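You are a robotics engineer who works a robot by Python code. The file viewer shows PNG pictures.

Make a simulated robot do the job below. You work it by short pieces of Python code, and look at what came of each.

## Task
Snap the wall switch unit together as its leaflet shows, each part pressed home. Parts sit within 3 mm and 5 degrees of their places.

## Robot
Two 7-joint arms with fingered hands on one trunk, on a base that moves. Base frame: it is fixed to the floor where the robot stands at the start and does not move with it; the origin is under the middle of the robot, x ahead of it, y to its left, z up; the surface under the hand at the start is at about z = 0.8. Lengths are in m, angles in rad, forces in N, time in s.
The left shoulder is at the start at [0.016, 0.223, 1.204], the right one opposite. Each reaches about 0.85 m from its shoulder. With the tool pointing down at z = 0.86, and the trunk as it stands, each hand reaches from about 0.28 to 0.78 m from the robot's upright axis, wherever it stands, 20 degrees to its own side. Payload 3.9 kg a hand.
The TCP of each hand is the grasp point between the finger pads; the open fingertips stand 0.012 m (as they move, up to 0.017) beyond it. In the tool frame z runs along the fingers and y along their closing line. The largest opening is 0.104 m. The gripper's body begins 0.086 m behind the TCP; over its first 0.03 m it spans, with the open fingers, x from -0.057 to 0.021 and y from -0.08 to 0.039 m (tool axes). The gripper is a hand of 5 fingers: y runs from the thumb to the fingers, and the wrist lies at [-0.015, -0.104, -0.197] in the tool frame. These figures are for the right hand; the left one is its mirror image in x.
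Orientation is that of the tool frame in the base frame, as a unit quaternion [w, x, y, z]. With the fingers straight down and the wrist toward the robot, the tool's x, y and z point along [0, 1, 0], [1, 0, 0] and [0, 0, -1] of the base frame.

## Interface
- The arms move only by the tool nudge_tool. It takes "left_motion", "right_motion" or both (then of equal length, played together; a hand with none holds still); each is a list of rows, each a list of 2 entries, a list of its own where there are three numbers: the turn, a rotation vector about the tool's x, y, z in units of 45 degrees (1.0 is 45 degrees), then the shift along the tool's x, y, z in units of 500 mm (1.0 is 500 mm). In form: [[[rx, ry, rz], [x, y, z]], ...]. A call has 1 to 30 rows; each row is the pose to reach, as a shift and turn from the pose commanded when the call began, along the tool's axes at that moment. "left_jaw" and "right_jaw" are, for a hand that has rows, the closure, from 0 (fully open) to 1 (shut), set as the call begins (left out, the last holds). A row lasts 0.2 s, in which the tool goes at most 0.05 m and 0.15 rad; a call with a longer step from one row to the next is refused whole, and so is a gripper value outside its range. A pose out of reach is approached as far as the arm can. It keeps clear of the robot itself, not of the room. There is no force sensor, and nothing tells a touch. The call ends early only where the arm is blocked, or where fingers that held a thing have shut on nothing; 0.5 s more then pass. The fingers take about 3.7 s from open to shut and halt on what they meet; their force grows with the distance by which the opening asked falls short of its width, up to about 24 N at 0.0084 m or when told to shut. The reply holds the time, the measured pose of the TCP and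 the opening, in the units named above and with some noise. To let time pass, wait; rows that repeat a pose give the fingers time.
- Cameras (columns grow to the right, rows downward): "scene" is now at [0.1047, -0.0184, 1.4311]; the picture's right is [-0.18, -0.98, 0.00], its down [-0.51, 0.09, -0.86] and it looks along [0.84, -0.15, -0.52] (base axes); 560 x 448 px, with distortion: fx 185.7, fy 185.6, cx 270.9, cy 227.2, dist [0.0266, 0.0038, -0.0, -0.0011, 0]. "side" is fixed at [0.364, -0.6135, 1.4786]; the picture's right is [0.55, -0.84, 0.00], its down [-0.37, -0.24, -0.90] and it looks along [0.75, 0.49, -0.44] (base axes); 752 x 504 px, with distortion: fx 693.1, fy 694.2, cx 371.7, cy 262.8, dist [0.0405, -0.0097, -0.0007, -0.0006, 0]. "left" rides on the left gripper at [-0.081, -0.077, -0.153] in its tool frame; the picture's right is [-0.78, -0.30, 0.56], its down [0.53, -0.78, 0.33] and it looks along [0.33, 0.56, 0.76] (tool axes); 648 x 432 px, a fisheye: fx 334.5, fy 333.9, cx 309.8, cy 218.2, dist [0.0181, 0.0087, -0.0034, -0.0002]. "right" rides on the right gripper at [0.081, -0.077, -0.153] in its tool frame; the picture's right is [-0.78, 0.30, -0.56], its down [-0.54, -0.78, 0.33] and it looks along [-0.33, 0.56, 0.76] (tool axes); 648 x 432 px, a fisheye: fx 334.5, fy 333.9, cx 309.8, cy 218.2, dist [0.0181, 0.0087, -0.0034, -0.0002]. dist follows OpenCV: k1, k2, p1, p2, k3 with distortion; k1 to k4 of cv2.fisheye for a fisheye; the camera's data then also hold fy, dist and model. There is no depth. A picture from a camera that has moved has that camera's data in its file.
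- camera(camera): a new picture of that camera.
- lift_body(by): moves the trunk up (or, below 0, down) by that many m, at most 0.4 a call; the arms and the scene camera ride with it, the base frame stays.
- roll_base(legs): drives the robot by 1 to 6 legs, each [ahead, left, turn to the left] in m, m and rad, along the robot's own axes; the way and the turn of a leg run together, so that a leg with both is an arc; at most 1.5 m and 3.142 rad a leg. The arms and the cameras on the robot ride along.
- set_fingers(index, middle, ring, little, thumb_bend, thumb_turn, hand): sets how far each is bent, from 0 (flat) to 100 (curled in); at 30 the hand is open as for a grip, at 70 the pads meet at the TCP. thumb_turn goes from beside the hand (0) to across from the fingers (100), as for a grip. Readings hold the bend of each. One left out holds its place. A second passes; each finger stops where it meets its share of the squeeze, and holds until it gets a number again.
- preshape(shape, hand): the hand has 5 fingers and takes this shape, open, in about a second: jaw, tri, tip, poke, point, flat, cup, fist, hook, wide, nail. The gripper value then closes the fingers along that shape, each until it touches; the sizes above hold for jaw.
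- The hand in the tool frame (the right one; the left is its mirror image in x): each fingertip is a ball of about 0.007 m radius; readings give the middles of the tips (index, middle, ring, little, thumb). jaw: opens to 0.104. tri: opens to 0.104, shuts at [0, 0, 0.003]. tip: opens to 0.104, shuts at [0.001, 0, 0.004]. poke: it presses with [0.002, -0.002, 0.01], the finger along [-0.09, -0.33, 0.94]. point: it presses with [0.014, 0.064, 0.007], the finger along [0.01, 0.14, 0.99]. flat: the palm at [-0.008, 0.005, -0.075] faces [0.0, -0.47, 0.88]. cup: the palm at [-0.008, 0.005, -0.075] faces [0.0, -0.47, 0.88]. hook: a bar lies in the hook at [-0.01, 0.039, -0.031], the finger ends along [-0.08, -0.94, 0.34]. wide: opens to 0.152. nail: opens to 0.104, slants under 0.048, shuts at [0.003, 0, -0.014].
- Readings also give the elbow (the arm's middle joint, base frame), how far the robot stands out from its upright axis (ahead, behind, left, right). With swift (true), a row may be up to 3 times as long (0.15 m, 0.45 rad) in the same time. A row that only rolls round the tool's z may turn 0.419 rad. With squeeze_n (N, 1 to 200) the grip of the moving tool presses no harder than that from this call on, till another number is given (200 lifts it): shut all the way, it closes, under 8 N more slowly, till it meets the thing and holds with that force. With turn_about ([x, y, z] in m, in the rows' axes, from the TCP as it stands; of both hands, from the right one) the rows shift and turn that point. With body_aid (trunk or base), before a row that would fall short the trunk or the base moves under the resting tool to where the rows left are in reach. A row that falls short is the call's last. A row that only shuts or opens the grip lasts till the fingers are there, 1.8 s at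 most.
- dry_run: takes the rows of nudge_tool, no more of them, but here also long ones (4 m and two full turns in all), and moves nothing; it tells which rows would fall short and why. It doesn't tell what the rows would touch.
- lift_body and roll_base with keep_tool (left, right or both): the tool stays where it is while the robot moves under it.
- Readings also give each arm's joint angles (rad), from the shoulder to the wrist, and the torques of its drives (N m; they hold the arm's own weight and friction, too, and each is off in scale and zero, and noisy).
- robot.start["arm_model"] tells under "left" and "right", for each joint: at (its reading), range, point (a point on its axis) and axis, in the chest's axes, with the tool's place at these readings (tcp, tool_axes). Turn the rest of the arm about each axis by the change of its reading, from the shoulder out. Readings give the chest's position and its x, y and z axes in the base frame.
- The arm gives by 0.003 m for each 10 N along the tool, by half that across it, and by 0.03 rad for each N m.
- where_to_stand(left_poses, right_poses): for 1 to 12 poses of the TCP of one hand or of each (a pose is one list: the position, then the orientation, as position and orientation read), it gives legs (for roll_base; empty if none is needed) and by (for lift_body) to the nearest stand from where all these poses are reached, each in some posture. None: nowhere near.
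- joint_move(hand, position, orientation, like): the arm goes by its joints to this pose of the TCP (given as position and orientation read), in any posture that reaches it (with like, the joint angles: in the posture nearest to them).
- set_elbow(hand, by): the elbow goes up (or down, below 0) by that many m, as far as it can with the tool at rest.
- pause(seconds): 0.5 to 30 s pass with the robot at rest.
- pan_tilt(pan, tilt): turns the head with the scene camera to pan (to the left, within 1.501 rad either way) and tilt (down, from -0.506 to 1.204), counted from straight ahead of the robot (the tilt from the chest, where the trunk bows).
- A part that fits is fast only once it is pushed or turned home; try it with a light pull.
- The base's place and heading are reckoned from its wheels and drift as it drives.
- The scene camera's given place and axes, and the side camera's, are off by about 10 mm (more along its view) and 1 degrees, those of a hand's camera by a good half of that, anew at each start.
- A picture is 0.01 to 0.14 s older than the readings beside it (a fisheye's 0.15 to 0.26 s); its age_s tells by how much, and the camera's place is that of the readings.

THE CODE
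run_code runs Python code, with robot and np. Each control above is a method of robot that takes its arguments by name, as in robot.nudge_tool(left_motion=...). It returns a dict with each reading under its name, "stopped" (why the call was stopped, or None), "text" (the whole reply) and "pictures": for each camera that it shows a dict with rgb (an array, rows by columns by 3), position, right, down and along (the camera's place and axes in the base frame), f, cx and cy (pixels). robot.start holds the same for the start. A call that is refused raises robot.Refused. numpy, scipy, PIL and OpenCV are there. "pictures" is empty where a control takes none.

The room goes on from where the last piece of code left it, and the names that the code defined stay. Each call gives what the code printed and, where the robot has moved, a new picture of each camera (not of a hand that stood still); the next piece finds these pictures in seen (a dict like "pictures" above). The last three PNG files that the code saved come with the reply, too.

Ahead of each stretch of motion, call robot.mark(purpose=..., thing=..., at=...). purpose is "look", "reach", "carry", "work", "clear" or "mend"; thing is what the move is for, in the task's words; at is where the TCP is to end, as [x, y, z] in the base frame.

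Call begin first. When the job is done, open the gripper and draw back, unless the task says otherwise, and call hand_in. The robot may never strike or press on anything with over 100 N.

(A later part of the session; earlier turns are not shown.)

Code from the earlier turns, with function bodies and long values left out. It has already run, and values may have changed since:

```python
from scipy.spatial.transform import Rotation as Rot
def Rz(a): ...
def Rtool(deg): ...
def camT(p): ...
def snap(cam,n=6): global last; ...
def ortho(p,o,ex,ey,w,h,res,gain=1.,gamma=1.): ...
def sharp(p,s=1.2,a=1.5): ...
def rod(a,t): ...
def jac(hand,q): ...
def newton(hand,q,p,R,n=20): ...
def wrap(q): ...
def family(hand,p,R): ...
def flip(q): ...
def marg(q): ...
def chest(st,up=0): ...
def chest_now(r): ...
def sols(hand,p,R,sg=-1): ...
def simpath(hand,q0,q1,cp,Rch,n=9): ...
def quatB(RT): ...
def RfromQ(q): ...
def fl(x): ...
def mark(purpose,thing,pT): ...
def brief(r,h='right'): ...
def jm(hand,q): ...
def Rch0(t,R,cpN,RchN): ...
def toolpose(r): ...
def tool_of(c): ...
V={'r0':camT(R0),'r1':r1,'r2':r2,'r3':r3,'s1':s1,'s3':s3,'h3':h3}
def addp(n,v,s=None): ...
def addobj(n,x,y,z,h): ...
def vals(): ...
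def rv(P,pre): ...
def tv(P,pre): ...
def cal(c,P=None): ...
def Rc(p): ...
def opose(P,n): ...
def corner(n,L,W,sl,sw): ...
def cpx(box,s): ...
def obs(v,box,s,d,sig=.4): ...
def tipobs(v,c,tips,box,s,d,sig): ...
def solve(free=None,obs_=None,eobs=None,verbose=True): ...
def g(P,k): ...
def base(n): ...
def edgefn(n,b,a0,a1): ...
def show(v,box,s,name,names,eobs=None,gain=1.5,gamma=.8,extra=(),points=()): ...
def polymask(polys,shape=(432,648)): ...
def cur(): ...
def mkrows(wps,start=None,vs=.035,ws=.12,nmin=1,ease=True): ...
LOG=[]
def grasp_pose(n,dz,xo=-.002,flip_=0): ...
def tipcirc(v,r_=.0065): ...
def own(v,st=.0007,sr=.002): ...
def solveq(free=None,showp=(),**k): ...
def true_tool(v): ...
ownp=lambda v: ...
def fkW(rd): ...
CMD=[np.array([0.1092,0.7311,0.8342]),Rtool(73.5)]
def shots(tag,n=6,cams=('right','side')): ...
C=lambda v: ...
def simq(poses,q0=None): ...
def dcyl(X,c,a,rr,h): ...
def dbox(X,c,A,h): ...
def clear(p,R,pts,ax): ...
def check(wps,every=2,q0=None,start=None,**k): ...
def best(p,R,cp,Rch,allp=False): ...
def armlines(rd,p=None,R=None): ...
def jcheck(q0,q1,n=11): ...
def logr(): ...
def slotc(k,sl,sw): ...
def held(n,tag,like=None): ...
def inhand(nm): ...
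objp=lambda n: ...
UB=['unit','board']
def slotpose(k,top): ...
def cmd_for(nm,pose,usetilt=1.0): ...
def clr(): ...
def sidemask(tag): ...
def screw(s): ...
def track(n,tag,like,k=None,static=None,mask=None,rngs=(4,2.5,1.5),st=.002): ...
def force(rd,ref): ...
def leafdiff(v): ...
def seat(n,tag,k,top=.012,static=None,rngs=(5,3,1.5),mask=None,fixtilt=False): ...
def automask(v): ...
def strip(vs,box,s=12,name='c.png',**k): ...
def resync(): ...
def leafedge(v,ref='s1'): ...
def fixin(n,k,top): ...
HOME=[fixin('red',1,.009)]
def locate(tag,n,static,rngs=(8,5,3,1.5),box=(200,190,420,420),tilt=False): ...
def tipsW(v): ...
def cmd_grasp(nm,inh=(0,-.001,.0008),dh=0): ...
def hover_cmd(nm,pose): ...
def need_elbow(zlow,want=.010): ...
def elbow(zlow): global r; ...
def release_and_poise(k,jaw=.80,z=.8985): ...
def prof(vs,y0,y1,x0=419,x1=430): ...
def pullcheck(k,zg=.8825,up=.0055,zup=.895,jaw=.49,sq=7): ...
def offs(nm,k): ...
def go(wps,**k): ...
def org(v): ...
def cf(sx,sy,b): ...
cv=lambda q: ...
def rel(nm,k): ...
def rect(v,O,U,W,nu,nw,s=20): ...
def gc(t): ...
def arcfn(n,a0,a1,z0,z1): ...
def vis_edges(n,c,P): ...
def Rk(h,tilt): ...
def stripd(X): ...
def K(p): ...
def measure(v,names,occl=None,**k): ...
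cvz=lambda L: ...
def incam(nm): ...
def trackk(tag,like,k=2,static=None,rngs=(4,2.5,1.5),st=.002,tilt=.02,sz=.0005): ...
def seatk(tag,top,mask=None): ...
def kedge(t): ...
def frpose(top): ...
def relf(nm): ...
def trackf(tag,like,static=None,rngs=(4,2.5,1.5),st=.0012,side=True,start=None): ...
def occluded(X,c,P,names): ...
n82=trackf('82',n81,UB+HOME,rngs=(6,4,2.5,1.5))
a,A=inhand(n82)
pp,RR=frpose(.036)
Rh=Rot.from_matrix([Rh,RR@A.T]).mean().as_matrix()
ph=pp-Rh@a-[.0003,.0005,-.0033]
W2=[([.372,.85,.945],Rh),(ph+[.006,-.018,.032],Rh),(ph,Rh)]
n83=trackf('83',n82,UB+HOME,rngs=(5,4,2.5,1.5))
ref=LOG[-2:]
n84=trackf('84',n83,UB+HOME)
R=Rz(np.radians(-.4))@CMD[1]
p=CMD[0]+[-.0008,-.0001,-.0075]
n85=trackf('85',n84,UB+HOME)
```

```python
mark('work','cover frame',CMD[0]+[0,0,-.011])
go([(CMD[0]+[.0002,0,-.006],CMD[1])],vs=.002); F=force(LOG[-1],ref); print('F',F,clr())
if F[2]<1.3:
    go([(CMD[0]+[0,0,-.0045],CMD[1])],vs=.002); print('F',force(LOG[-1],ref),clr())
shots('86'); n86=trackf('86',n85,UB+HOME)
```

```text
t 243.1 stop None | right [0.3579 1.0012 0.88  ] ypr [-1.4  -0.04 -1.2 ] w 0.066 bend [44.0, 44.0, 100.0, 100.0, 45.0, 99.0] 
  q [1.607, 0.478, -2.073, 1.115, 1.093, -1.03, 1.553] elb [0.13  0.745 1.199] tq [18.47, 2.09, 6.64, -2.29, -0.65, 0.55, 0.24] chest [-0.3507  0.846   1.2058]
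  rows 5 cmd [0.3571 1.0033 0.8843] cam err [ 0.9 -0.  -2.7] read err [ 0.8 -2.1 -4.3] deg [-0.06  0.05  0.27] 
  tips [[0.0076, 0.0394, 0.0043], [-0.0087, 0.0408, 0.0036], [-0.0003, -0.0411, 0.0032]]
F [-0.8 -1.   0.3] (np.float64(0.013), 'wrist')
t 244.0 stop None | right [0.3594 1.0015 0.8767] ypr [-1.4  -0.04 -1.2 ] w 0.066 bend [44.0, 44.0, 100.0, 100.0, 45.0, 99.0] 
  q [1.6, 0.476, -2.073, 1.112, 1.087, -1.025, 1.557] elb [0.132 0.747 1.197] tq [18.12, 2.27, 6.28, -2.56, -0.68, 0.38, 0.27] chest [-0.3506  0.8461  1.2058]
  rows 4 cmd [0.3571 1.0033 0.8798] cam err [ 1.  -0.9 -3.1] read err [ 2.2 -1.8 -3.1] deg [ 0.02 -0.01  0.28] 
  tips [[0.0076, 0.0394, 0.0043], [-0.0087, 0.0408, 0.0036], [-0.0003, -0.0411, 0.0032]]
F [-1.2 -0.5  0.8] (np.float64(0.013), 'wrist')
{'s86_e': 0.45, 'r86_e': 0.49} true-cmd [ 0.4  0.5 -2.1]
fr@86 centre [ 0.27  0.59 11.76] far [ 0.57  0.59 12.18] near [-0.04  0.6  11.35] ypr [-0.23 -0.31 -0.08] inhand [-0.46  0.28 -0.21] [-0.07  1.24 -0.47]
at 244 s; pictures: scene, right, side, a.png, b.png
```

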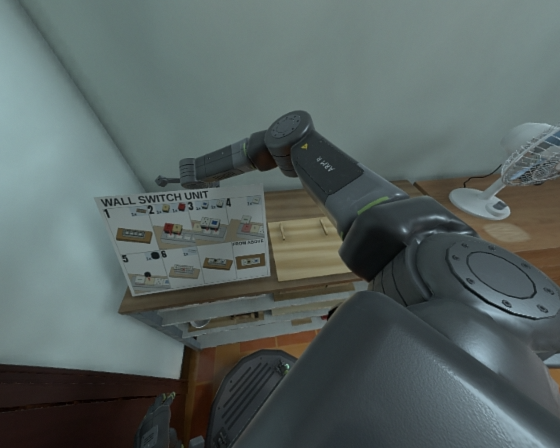

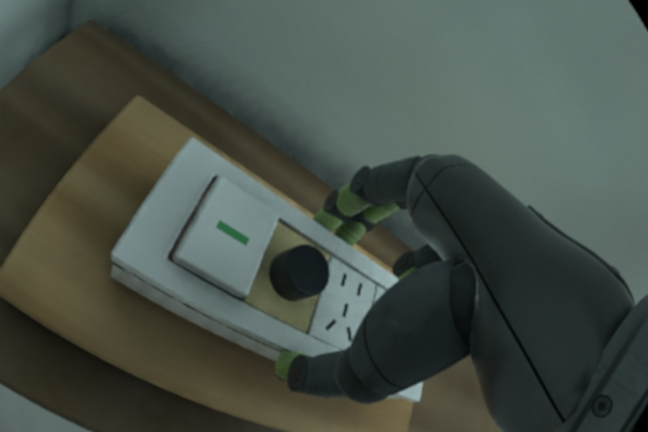

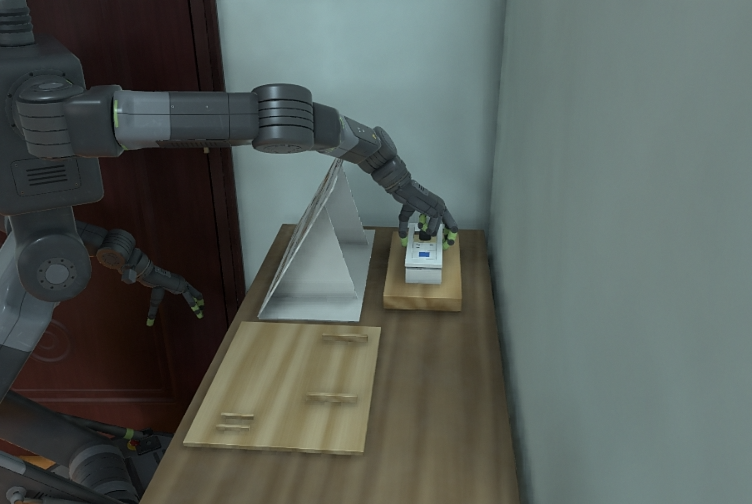

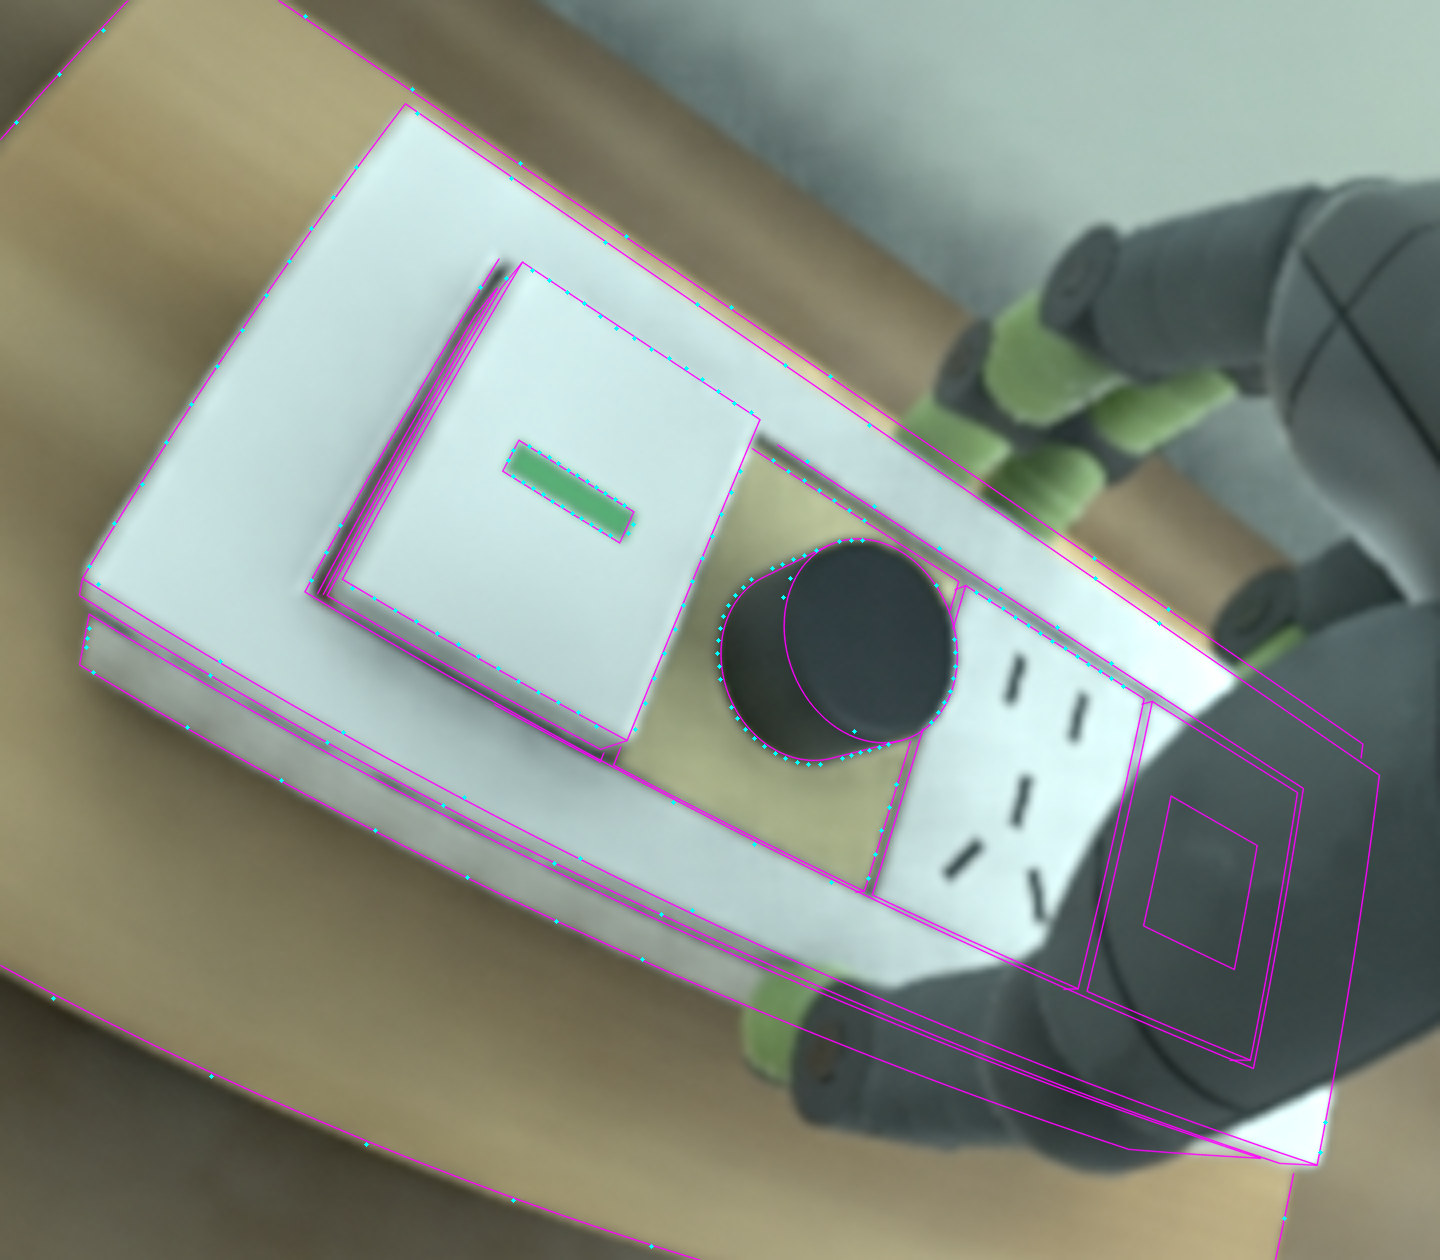

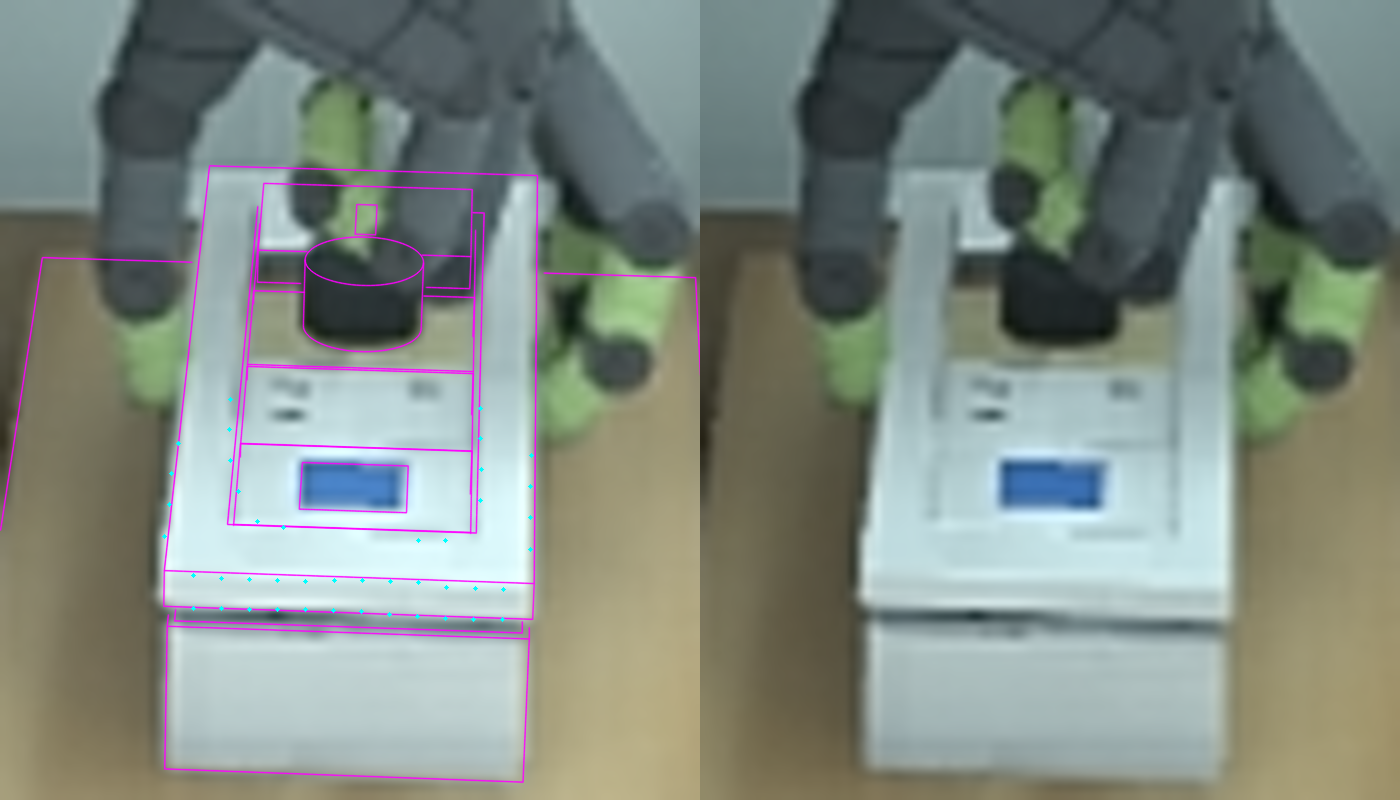

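```python
go([(CMD[0]+[-.0005,-.0003,-.0018],CMD[1])],vs=.002); print('F',force(LOG[-1],ref),clr())
UP=frpose(0)[0]; RQ=Rtool(-.55)
mark('work','cover frame',np.r_[UP[:2],.877])
go([tuple(CMD)],jaw=.24,sq=200)
go([([UP[0]+.0003,UP[1]-.001,.8975],RQ)],nmin=2)
go([tuple(CMD)],jaw=.54)
shots('87'); n87=trackf('87',n86,UB+HOME,start=frpose(.0098))
show('r87',(190,170,420,410),5,'c.png',UB+HOME+[n87],eobs=[],gain=1.6,extra=tipcirc('r87')); print((tipsW('r87')[[0,1,4]]-UP)*1000); need_elbow(.885)
```

```text
t 244.4 stop None | right [0.3587 1.0015 0.8764] ypr [-1.4  -0.15 -1.22] w 0.066 bend [44.0, 44.0, 100.0, 100.0, 45.0, 99.0] 
  q [1.599, 0.475, -2.073, 1.11, 1.084, -1.025, 1.56] elb [0.129 0.746 1.2  ] tq [17.1, 1.7, 6.18, -1.38, -0.29, 0.4, 0.28] chest [-0.3508  0.8459  1.2059]
  rows 1 cmd [0.3566 1.003  0.878 ] cam err [ 0.6 -1.  -1.2] read err [ 2.  -1.5 -1.6] deg [ 0.05 -0.12  0.11] 
  tips [[0.0076, 0.0394, 0.0043], [-0.0087, 0.0408, 0.0036], [-0.0003, -0.0411, 0.0032]]
F [ 1.  -0.6  1.6] (np.float64(0.012), 'wrist')
t 246.0 stop None | right [0.3583 1.0021 0.8736] ypr [-1.4  -0.04 -1.2 ] w 0.0777 bend [40.0, 40.0, 96.0, 97.0, 40.0, 99.0] 
  q [1.595, 0.475, -2.073, 1.11, 1.082, -1.023, 1.562] elb [0.131 0.745 1.198] tq [18.41, 2.83, 6.1, -2.05, -0.53, 0.28, 0.18] chest [-0.3505  0.8462  1.2058]
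  rows 1 cmd [0.3566 1.003  0.878 ] cam err [ 1.4 -0.9 -3.7] read err [ 1.6 -0.9 -4.4] deg [ 0.03 -0.04  0.28] 
  tips [[0.0082, 0.0462, 0.0035], [-0.0083, 0.0464, 0.0042], [-0.0012, -0.0478, 0.0032]]
t 246.9 stop None | right [0.3592 0.9992 0.8924] ypr [-0.59 -0.28  0.17] w 0.0777 bend [40.0, 40.0, 95.0, 96.0, 40.0, 99.0] 
  q [1.628, 0.515, -2.059, 1.166, 1.077, -1.028, 1.557] elb [0.131 0.735 1.21 ] tq [17.4, 1.97, 6.48, -2.22, -0.45, 0.33, 0.14] chest [-0.3505  0.8461  1.2058]
  rows 2 cmd [0.3579 1.0018 0.8975] cam err [-0.3 -1.1 -4.9] read err [ 1.4 -2.6 -5.1] deg [ 0.02 -0.27 -0.05] 
  tips [[0.0082, 0.0462, 0.0035], [-0.0083, 0.0464, 0.0042], [-0.0012, -0.0478, 0.0032]]
t 248.2 stop None | right [0.3596 0.9991 0.8926] ypr [-0.59 -0.25  0.05] w 0.0473 bend [52.0, 52.0, 95.0, 96.0, 51.0, 100.0] 
  q [1.628, 0.515, -2.059, 1.164, 1.079, -1.028, 1.555] elb [0.131 0.735 1.21 ] tq [17.83, 2.62, 6.39, -1.93, -0.54, 0.29, 0.18] chest [-0.3505  0.8461  1.2058]
  rows 1 cmd [0.3579 1.0018 0.8975] cam err [-0.1 -1.1 -4.7] read err [ 1.7 -2.6 -4.9] deg [ 0.   -0.24 -0.05] 
  tips [[0.0082, 0.0299, 0.0042], [-0.0094, 0.0309, 0.0035], [0.0003, -0.0313, 0.0027]]
{'s87_e': 0.45, 'r87_e': 0.48} true-cmd [-0.1  0.2 -4.2]
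fr@87 centre [-0.23  0.47 10.79] far [ 0.24  0.46 10.53] near [-0.71  0.47 11.04] ypr [-0.35  0.19 -0.53] inhand [ 1.25 -0.46 16.38] [-0.34 -0.41  0.36]
[[ 30.1474   7.0993  23.0946]
 [ 30.9846 -10.5117  23.7299]
 [-31.1268  -0.2477  24.3576]]
clearance at low pose now 0.016 raise by -0.017
at 248 s; pictures: scene, right, side, a.png, b.png, c.png
```

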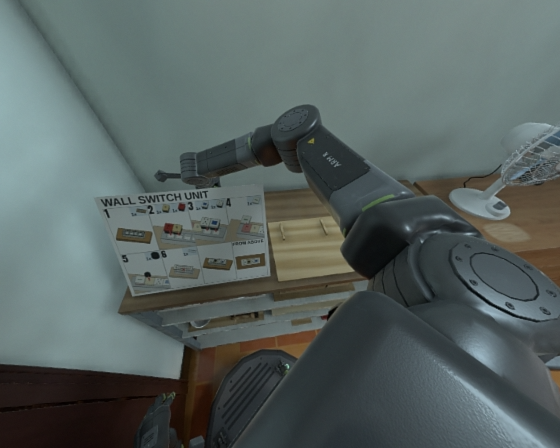

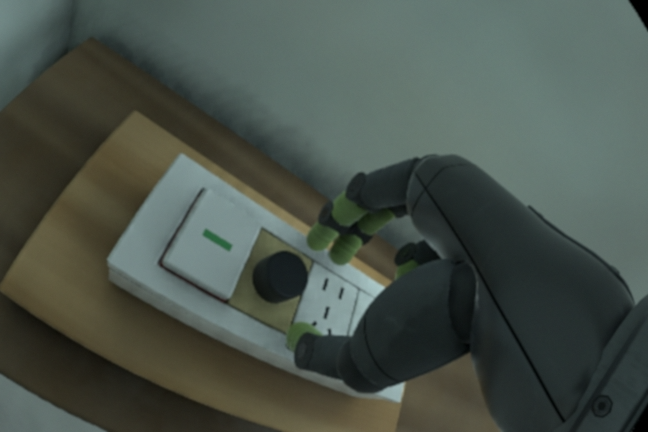

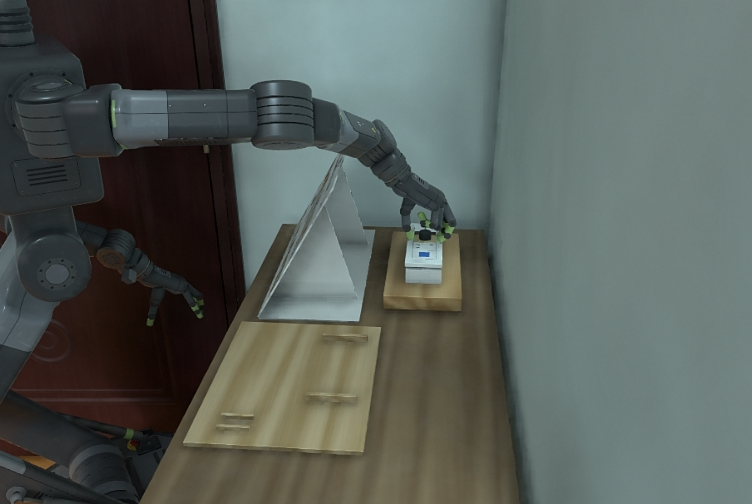

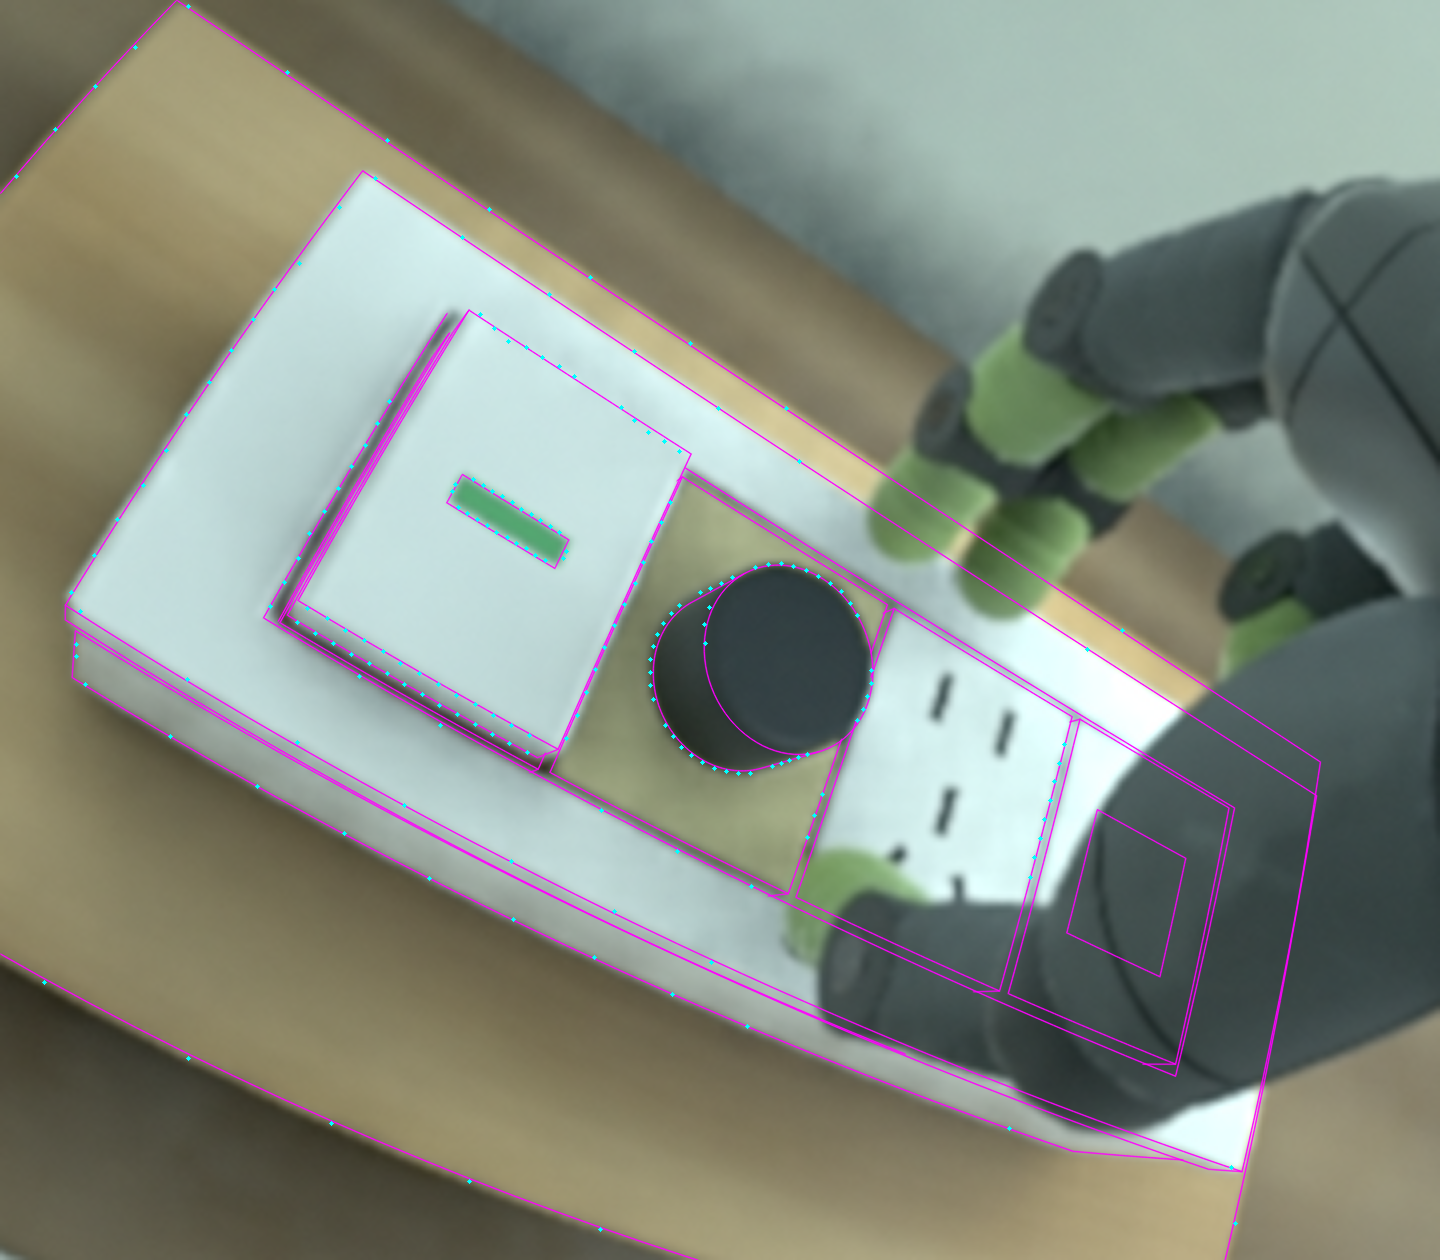

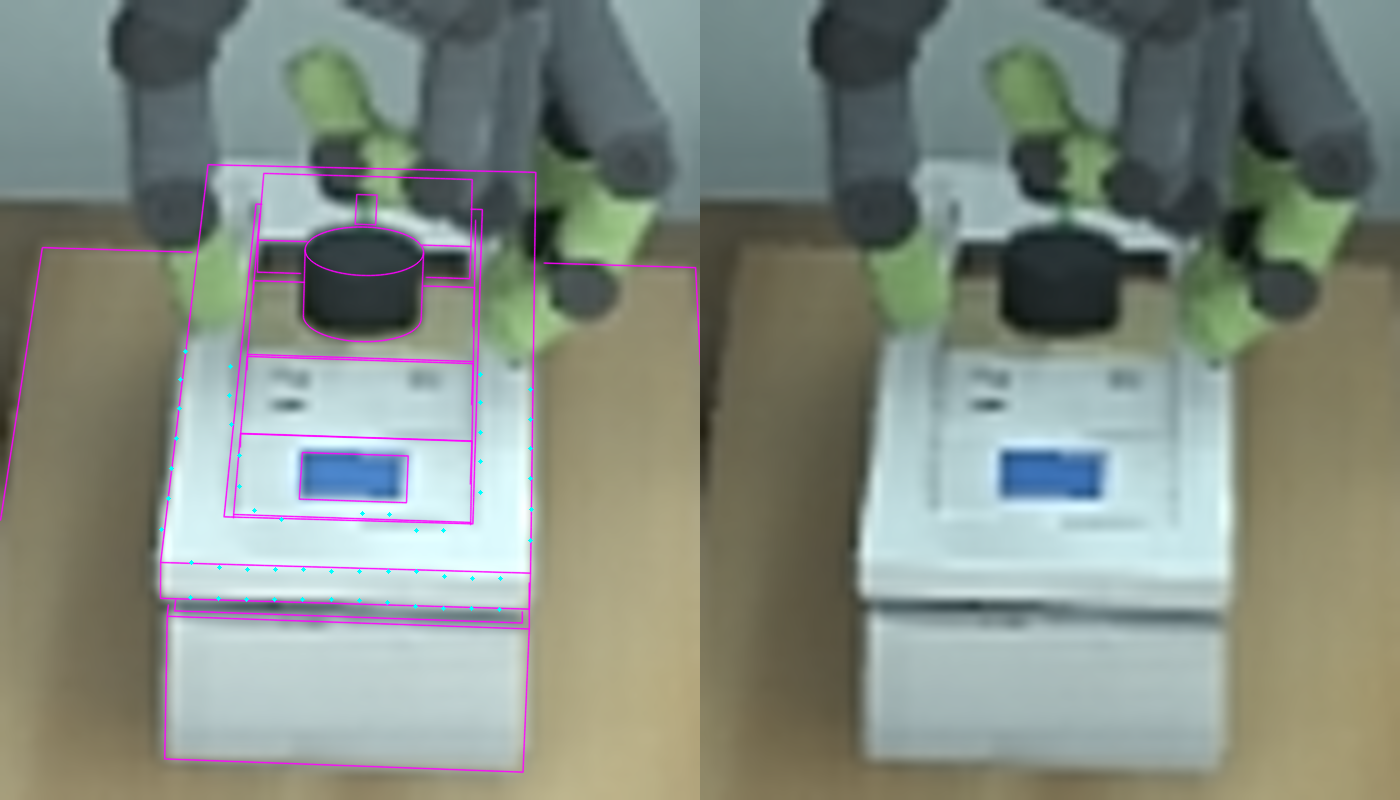

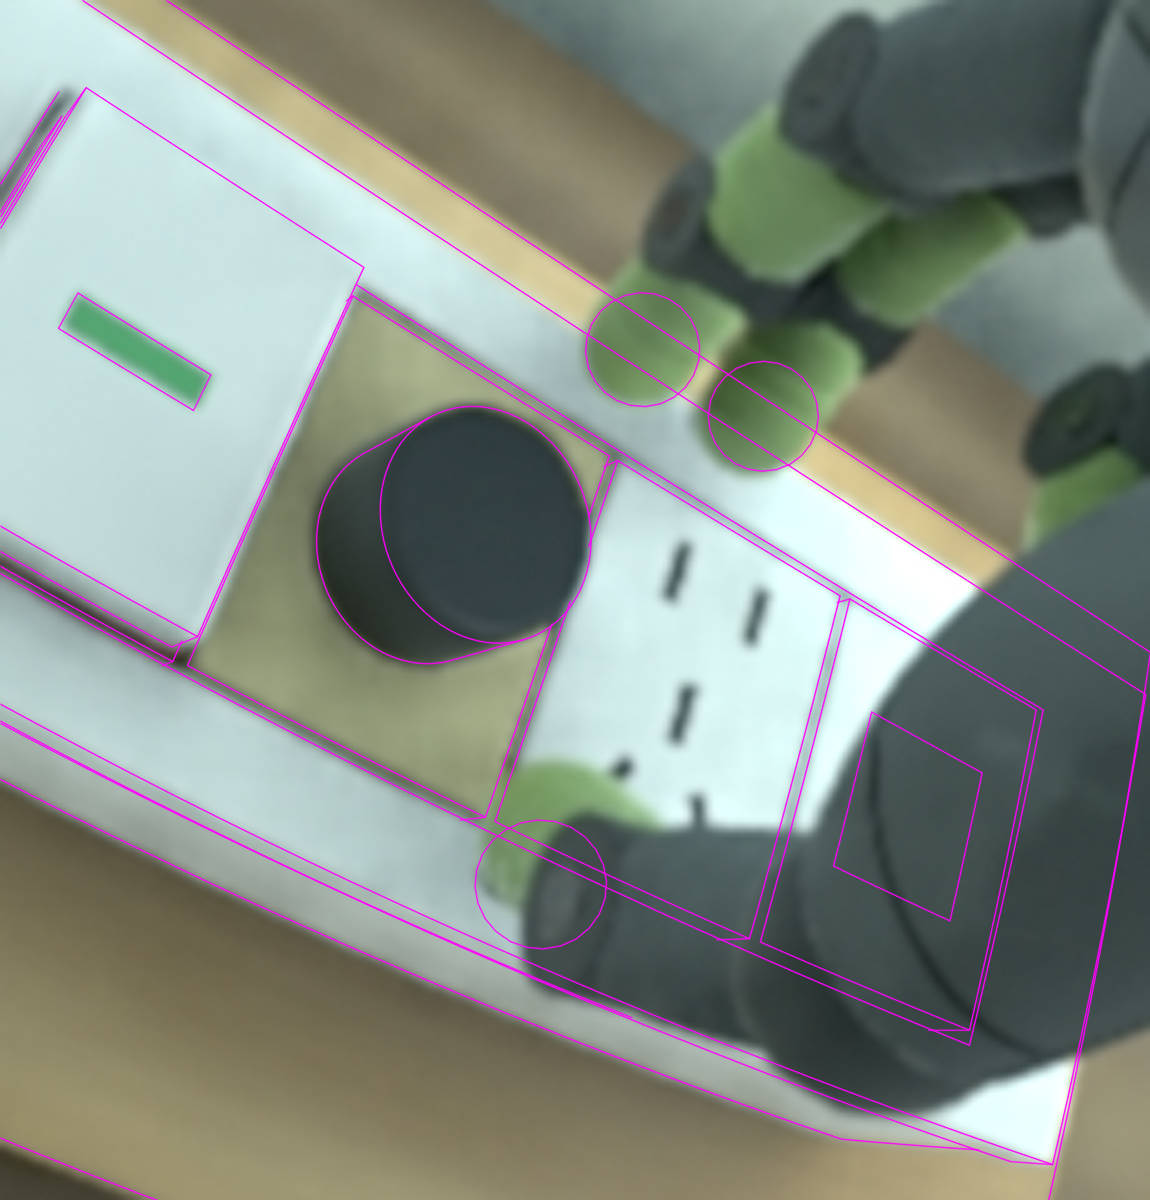

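```python
ref=LOG[-2:]
go([(np.r_[CMD[0][:2]+[-.0007,.0008],.8787],RQ)],vs=.004)
print('F',force(LOG[-1],ref),clr())
shots('88'); n88=trackf('88',n87,UB+HOME,start=frpose(.0093)); print((tipsW('r88')[[0,1,4]]-UP)*1000)
def fedge(t): return V['s'+t]['rgb'].astype(float)[260:274,409:438].mean((1,2)).round().astype(int)
for t in ('86','87','88'): print(t,fedge(t))
```

```text
t 250.2 stop None | right [0.3593 1.0012 0.8883] ypr [-0.46 -0.11  0.44] w 0.0486 bend [52.0, 52.0, 95.0, 96.0, 50.0, 100.0] 
  q [1.621, 0.501, -2.077, 1.134, 1.098, -0.997, 1.55] elb [0.13  0.739 1.206] tq [6.35, 0.94, 2.44, 0.33, 0.87, 0.5, 0.13] chest [-0.3533  0.846   1.2062]
  rows 7 cmd [0.3572 1.0026 0.8787] cam err [ 0.9 -1.4  8.7] read err [ 2.1 -1.3  9.6] deg [ 0.5  -0.06 -0.05] 
  tips [[0.0094, 0.0313, 0.004], [-0.0091, 0.0314, 0.0036], [-0.0019, -0.0314, 0.003]]
F [-1.2 -2.5 18.7] (np.float64(0.019), 'wrist')
{'r88_e': 0.49, 's88_e': 0.54} true-cmd [1.2 0.6 9.2]
fr@88 centre [-0.07  0.1   9.67] far [0.43 0.09 9.36] near [-0.56  0.1   9.97] ypr [-0.37  0.23 -0.38] inhand [-0.49 -0.84 12.07] [-0.41 -0.95  0.42]
[[ 32.16     9.6122  17.8405]
 [ 32.1052  -8.8916  18.0085]
 [-30.6321  -1.1742  18.728 ]]
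86 [192 192 192 198 179 173 176 106 101 134 168 162 163 160]
87 [192 191 192 198 180 173 177 105 101 134 168 162 163 160]
88 [187 191 190 195 193 172 172 165 109 127 164 158 163 160]
at 250 s; pictures: scene, right, side, a.png, b.png
```

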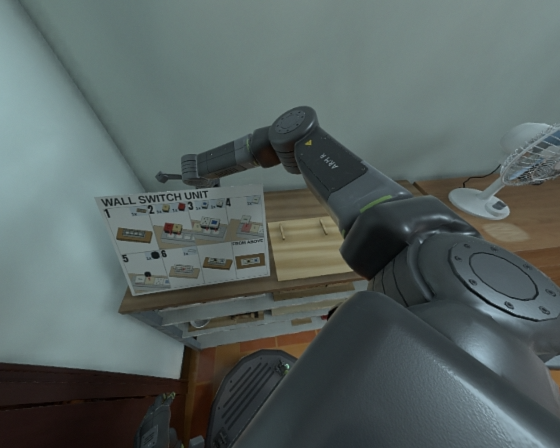

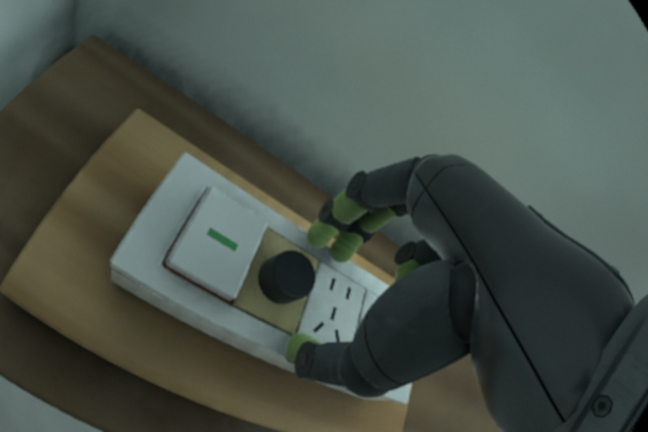

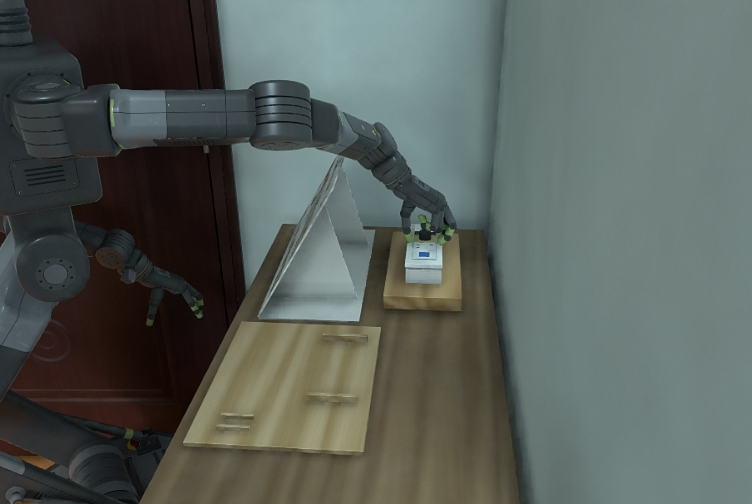

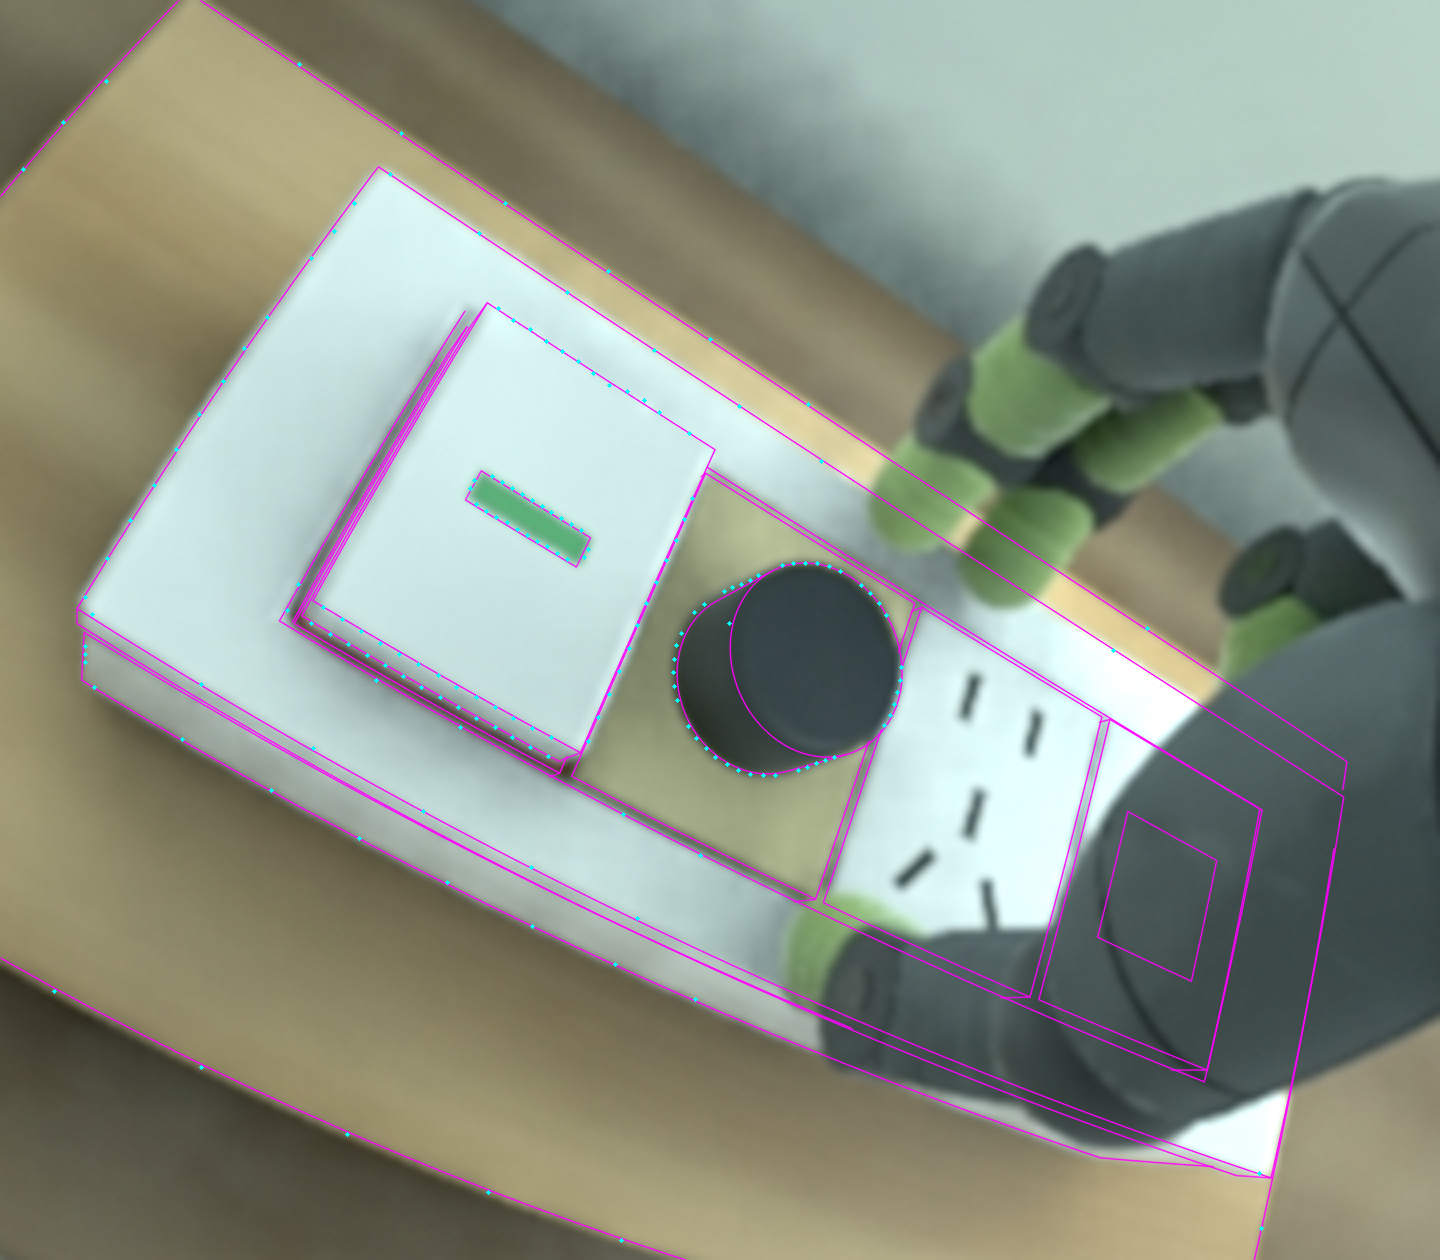

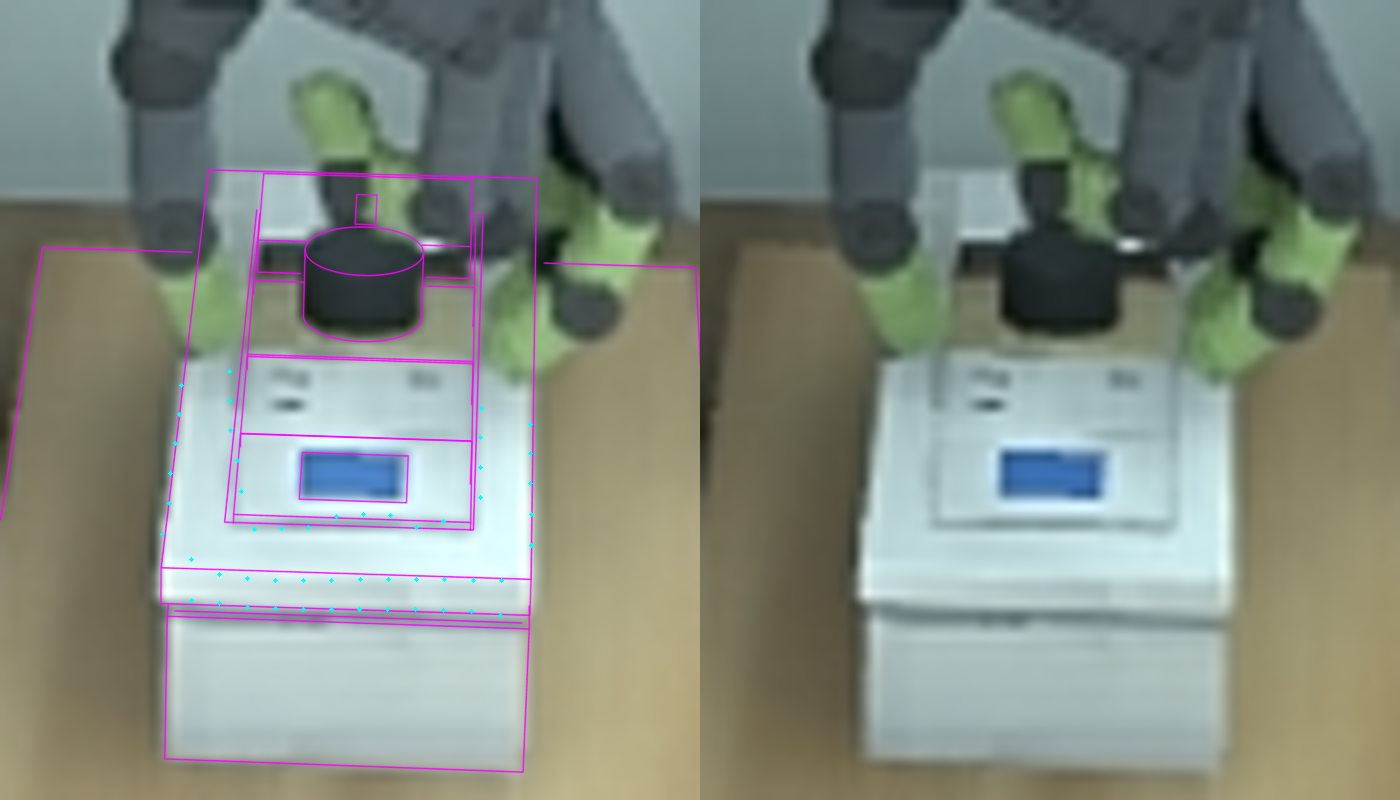

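```python
xy=CMD[0][:2]+[.0006,0]
mark('work','cover frame',np.r_[xy,.882])
go([(np.r_[CMD[0][:2],.8965],RQ)],nmin=2)
go([tuple(CMD)],jaw=.22)
go([(np.r_[xy,.8803],RQ)],nmin=3)
rf=LOG[-3:]; print(clr())
shots('89'); print('89',fedge('89'))
go([tuple(CMD)],jaw=1.0,sq=3); print('F',force(LOG[-1],rf))
shots('90'); n90=trackf('90',n87,UB+HOME,start=frpose(.0095)); print('90',fedge('90'))
```

```text
t 251.2 stop None | right [0.3569 1.002  0.8939] ypr [-0.57 -0.03  0.11] w 0.0476 bend [52.0, 51.0, 95.0, 96.0, 51.0, 100.0] 
  q [1.639, 0.511, -2.073, 1.168, 1.093, -1.025, 1.557] elb [0.133 0.734 1.208] tq [17.39, 2.39, 6.39, -1.96, -0.57, 0.23, 0.23] chest [-0.3506  0.8479  1.2066]
  rows 2 cmd [0.3572 1.0026 0.8965] cam err [-1.3 -1.6 -2.8] read err [-0.3 -0.5 -2.6] deg [ 0.08  0.02 -0.06] 
  tips [[0.0094, 0.0313, 0.004], [-0.0093, 0.0305, 0.0042], [0.0004, -0.0319, 0.0035]]
t 252.0 stop None | right [0.3572 1.0018 0.8941] ypr [-0.57  0.   -0.  ] w 0.0806 bend [39.0, 39.0, 95.0, 96.0, 39.0, 99.0] 
  q [1.639, 0.511, -2.073, 1.168, 1.093, -1.025, 1.557] elb [0.134 0.732 1.21 ] tq [17.99, 2.82, 6.36, -2.02, -0.52, 0.31, 0.18] chest [-0.3503  0.848   1.2067]
  rows 1 cmd [0.3572 1.0026 0.8965] cam err [-1.3 -1.  -2.4] read err [ 0.  -0.8 -2.4] deg [ 0.05  0.07 -0.11] 
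  tips [[0.0094, 0.0468, 0.0037], [-0.0084, 0.0461, 0.0036], [0.0004, -0.0485, 0.0032]]
t 252.9 stop None | right [0.358  1.0012 0.8773] ypr [-0.57  0.   -0.  ] w 0.0807 bend [39.0, 39.0, 95.0, 96.0, 39.0, 99.0] 
  q [1.604, 0.499, -2.07, 1.138, 1.077, -1.004, 1.564] elb [0.132 0.738 1.201] tq [17.76, 2.25, 6.1, -1.68, -0.61, 0.34, 0.23] chest [-0.3501  0.8481  1.2067]
  rows 3 cmd [0.3578 1.0026 0.8803] cam err [ 0.9 -1.9 -2.8] read err [ 0.3 -1.4 -3. ] deg [ 0.    0.01 -0.06] 
  tips [[0.0094, 0.0468, 0.0037], [-0.0082, 0.0477, 0.004], [0.0004, -0.0485, 0.0032]]
(np.float64(0.012), 'wrist')
89 [188 192 191 195 193 172 172 164 109 127 164 158 162 160]
t 254.1 stop None | right [0.3577 1.0013 0.8771] ypr [-0.57  0.   -0.  ] w 0.0679 bend [44.0, 43.0, 97.0, 98.0, 44.0, 99.0] 
  q [1.604, 0.499, -2.072, 1.14, 1.077, -1.004, 1.564] elb [0.132 0.738 1.201] tq [18.14, 2.46, 6.34, -1.89, -0.52, 0.28, 0.17] chest [-0.3502  0.848   1.2067]
  rows 1 cmd [0.3578 1.0026 0.8803] cam err [ 0.5 -1.9 -3.1] read err [-0.  -1.3 -3.2] deg [ 0.    0.03 -0.05] 
  tips [[0.0092, 0.0423, 0.0037], [-0.0077, 0.042, 0.005], [0.0002, -0.0427, 0.0032]]
F [ 0.5  0.2 -0.7]
{'s90_e': 0.46, 'r90_e': 0.49} true-cmd [-0.6  0.3 -2.5]
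fr@90 centre [0.17 0.12 9.19] far [0.71 0.11 8.84] near [-0.38  0.13  9.55] ypr [-0.41  0.26 -0.95] inhand [0.05 0.53 2.4 ] [-1.02 -0.49  0.44]
90 [189 193 191 196 193 172 172 164 109 127 164 158 163 160]
at 254 s; pictures: scene, right, side, a.png, b.png
```

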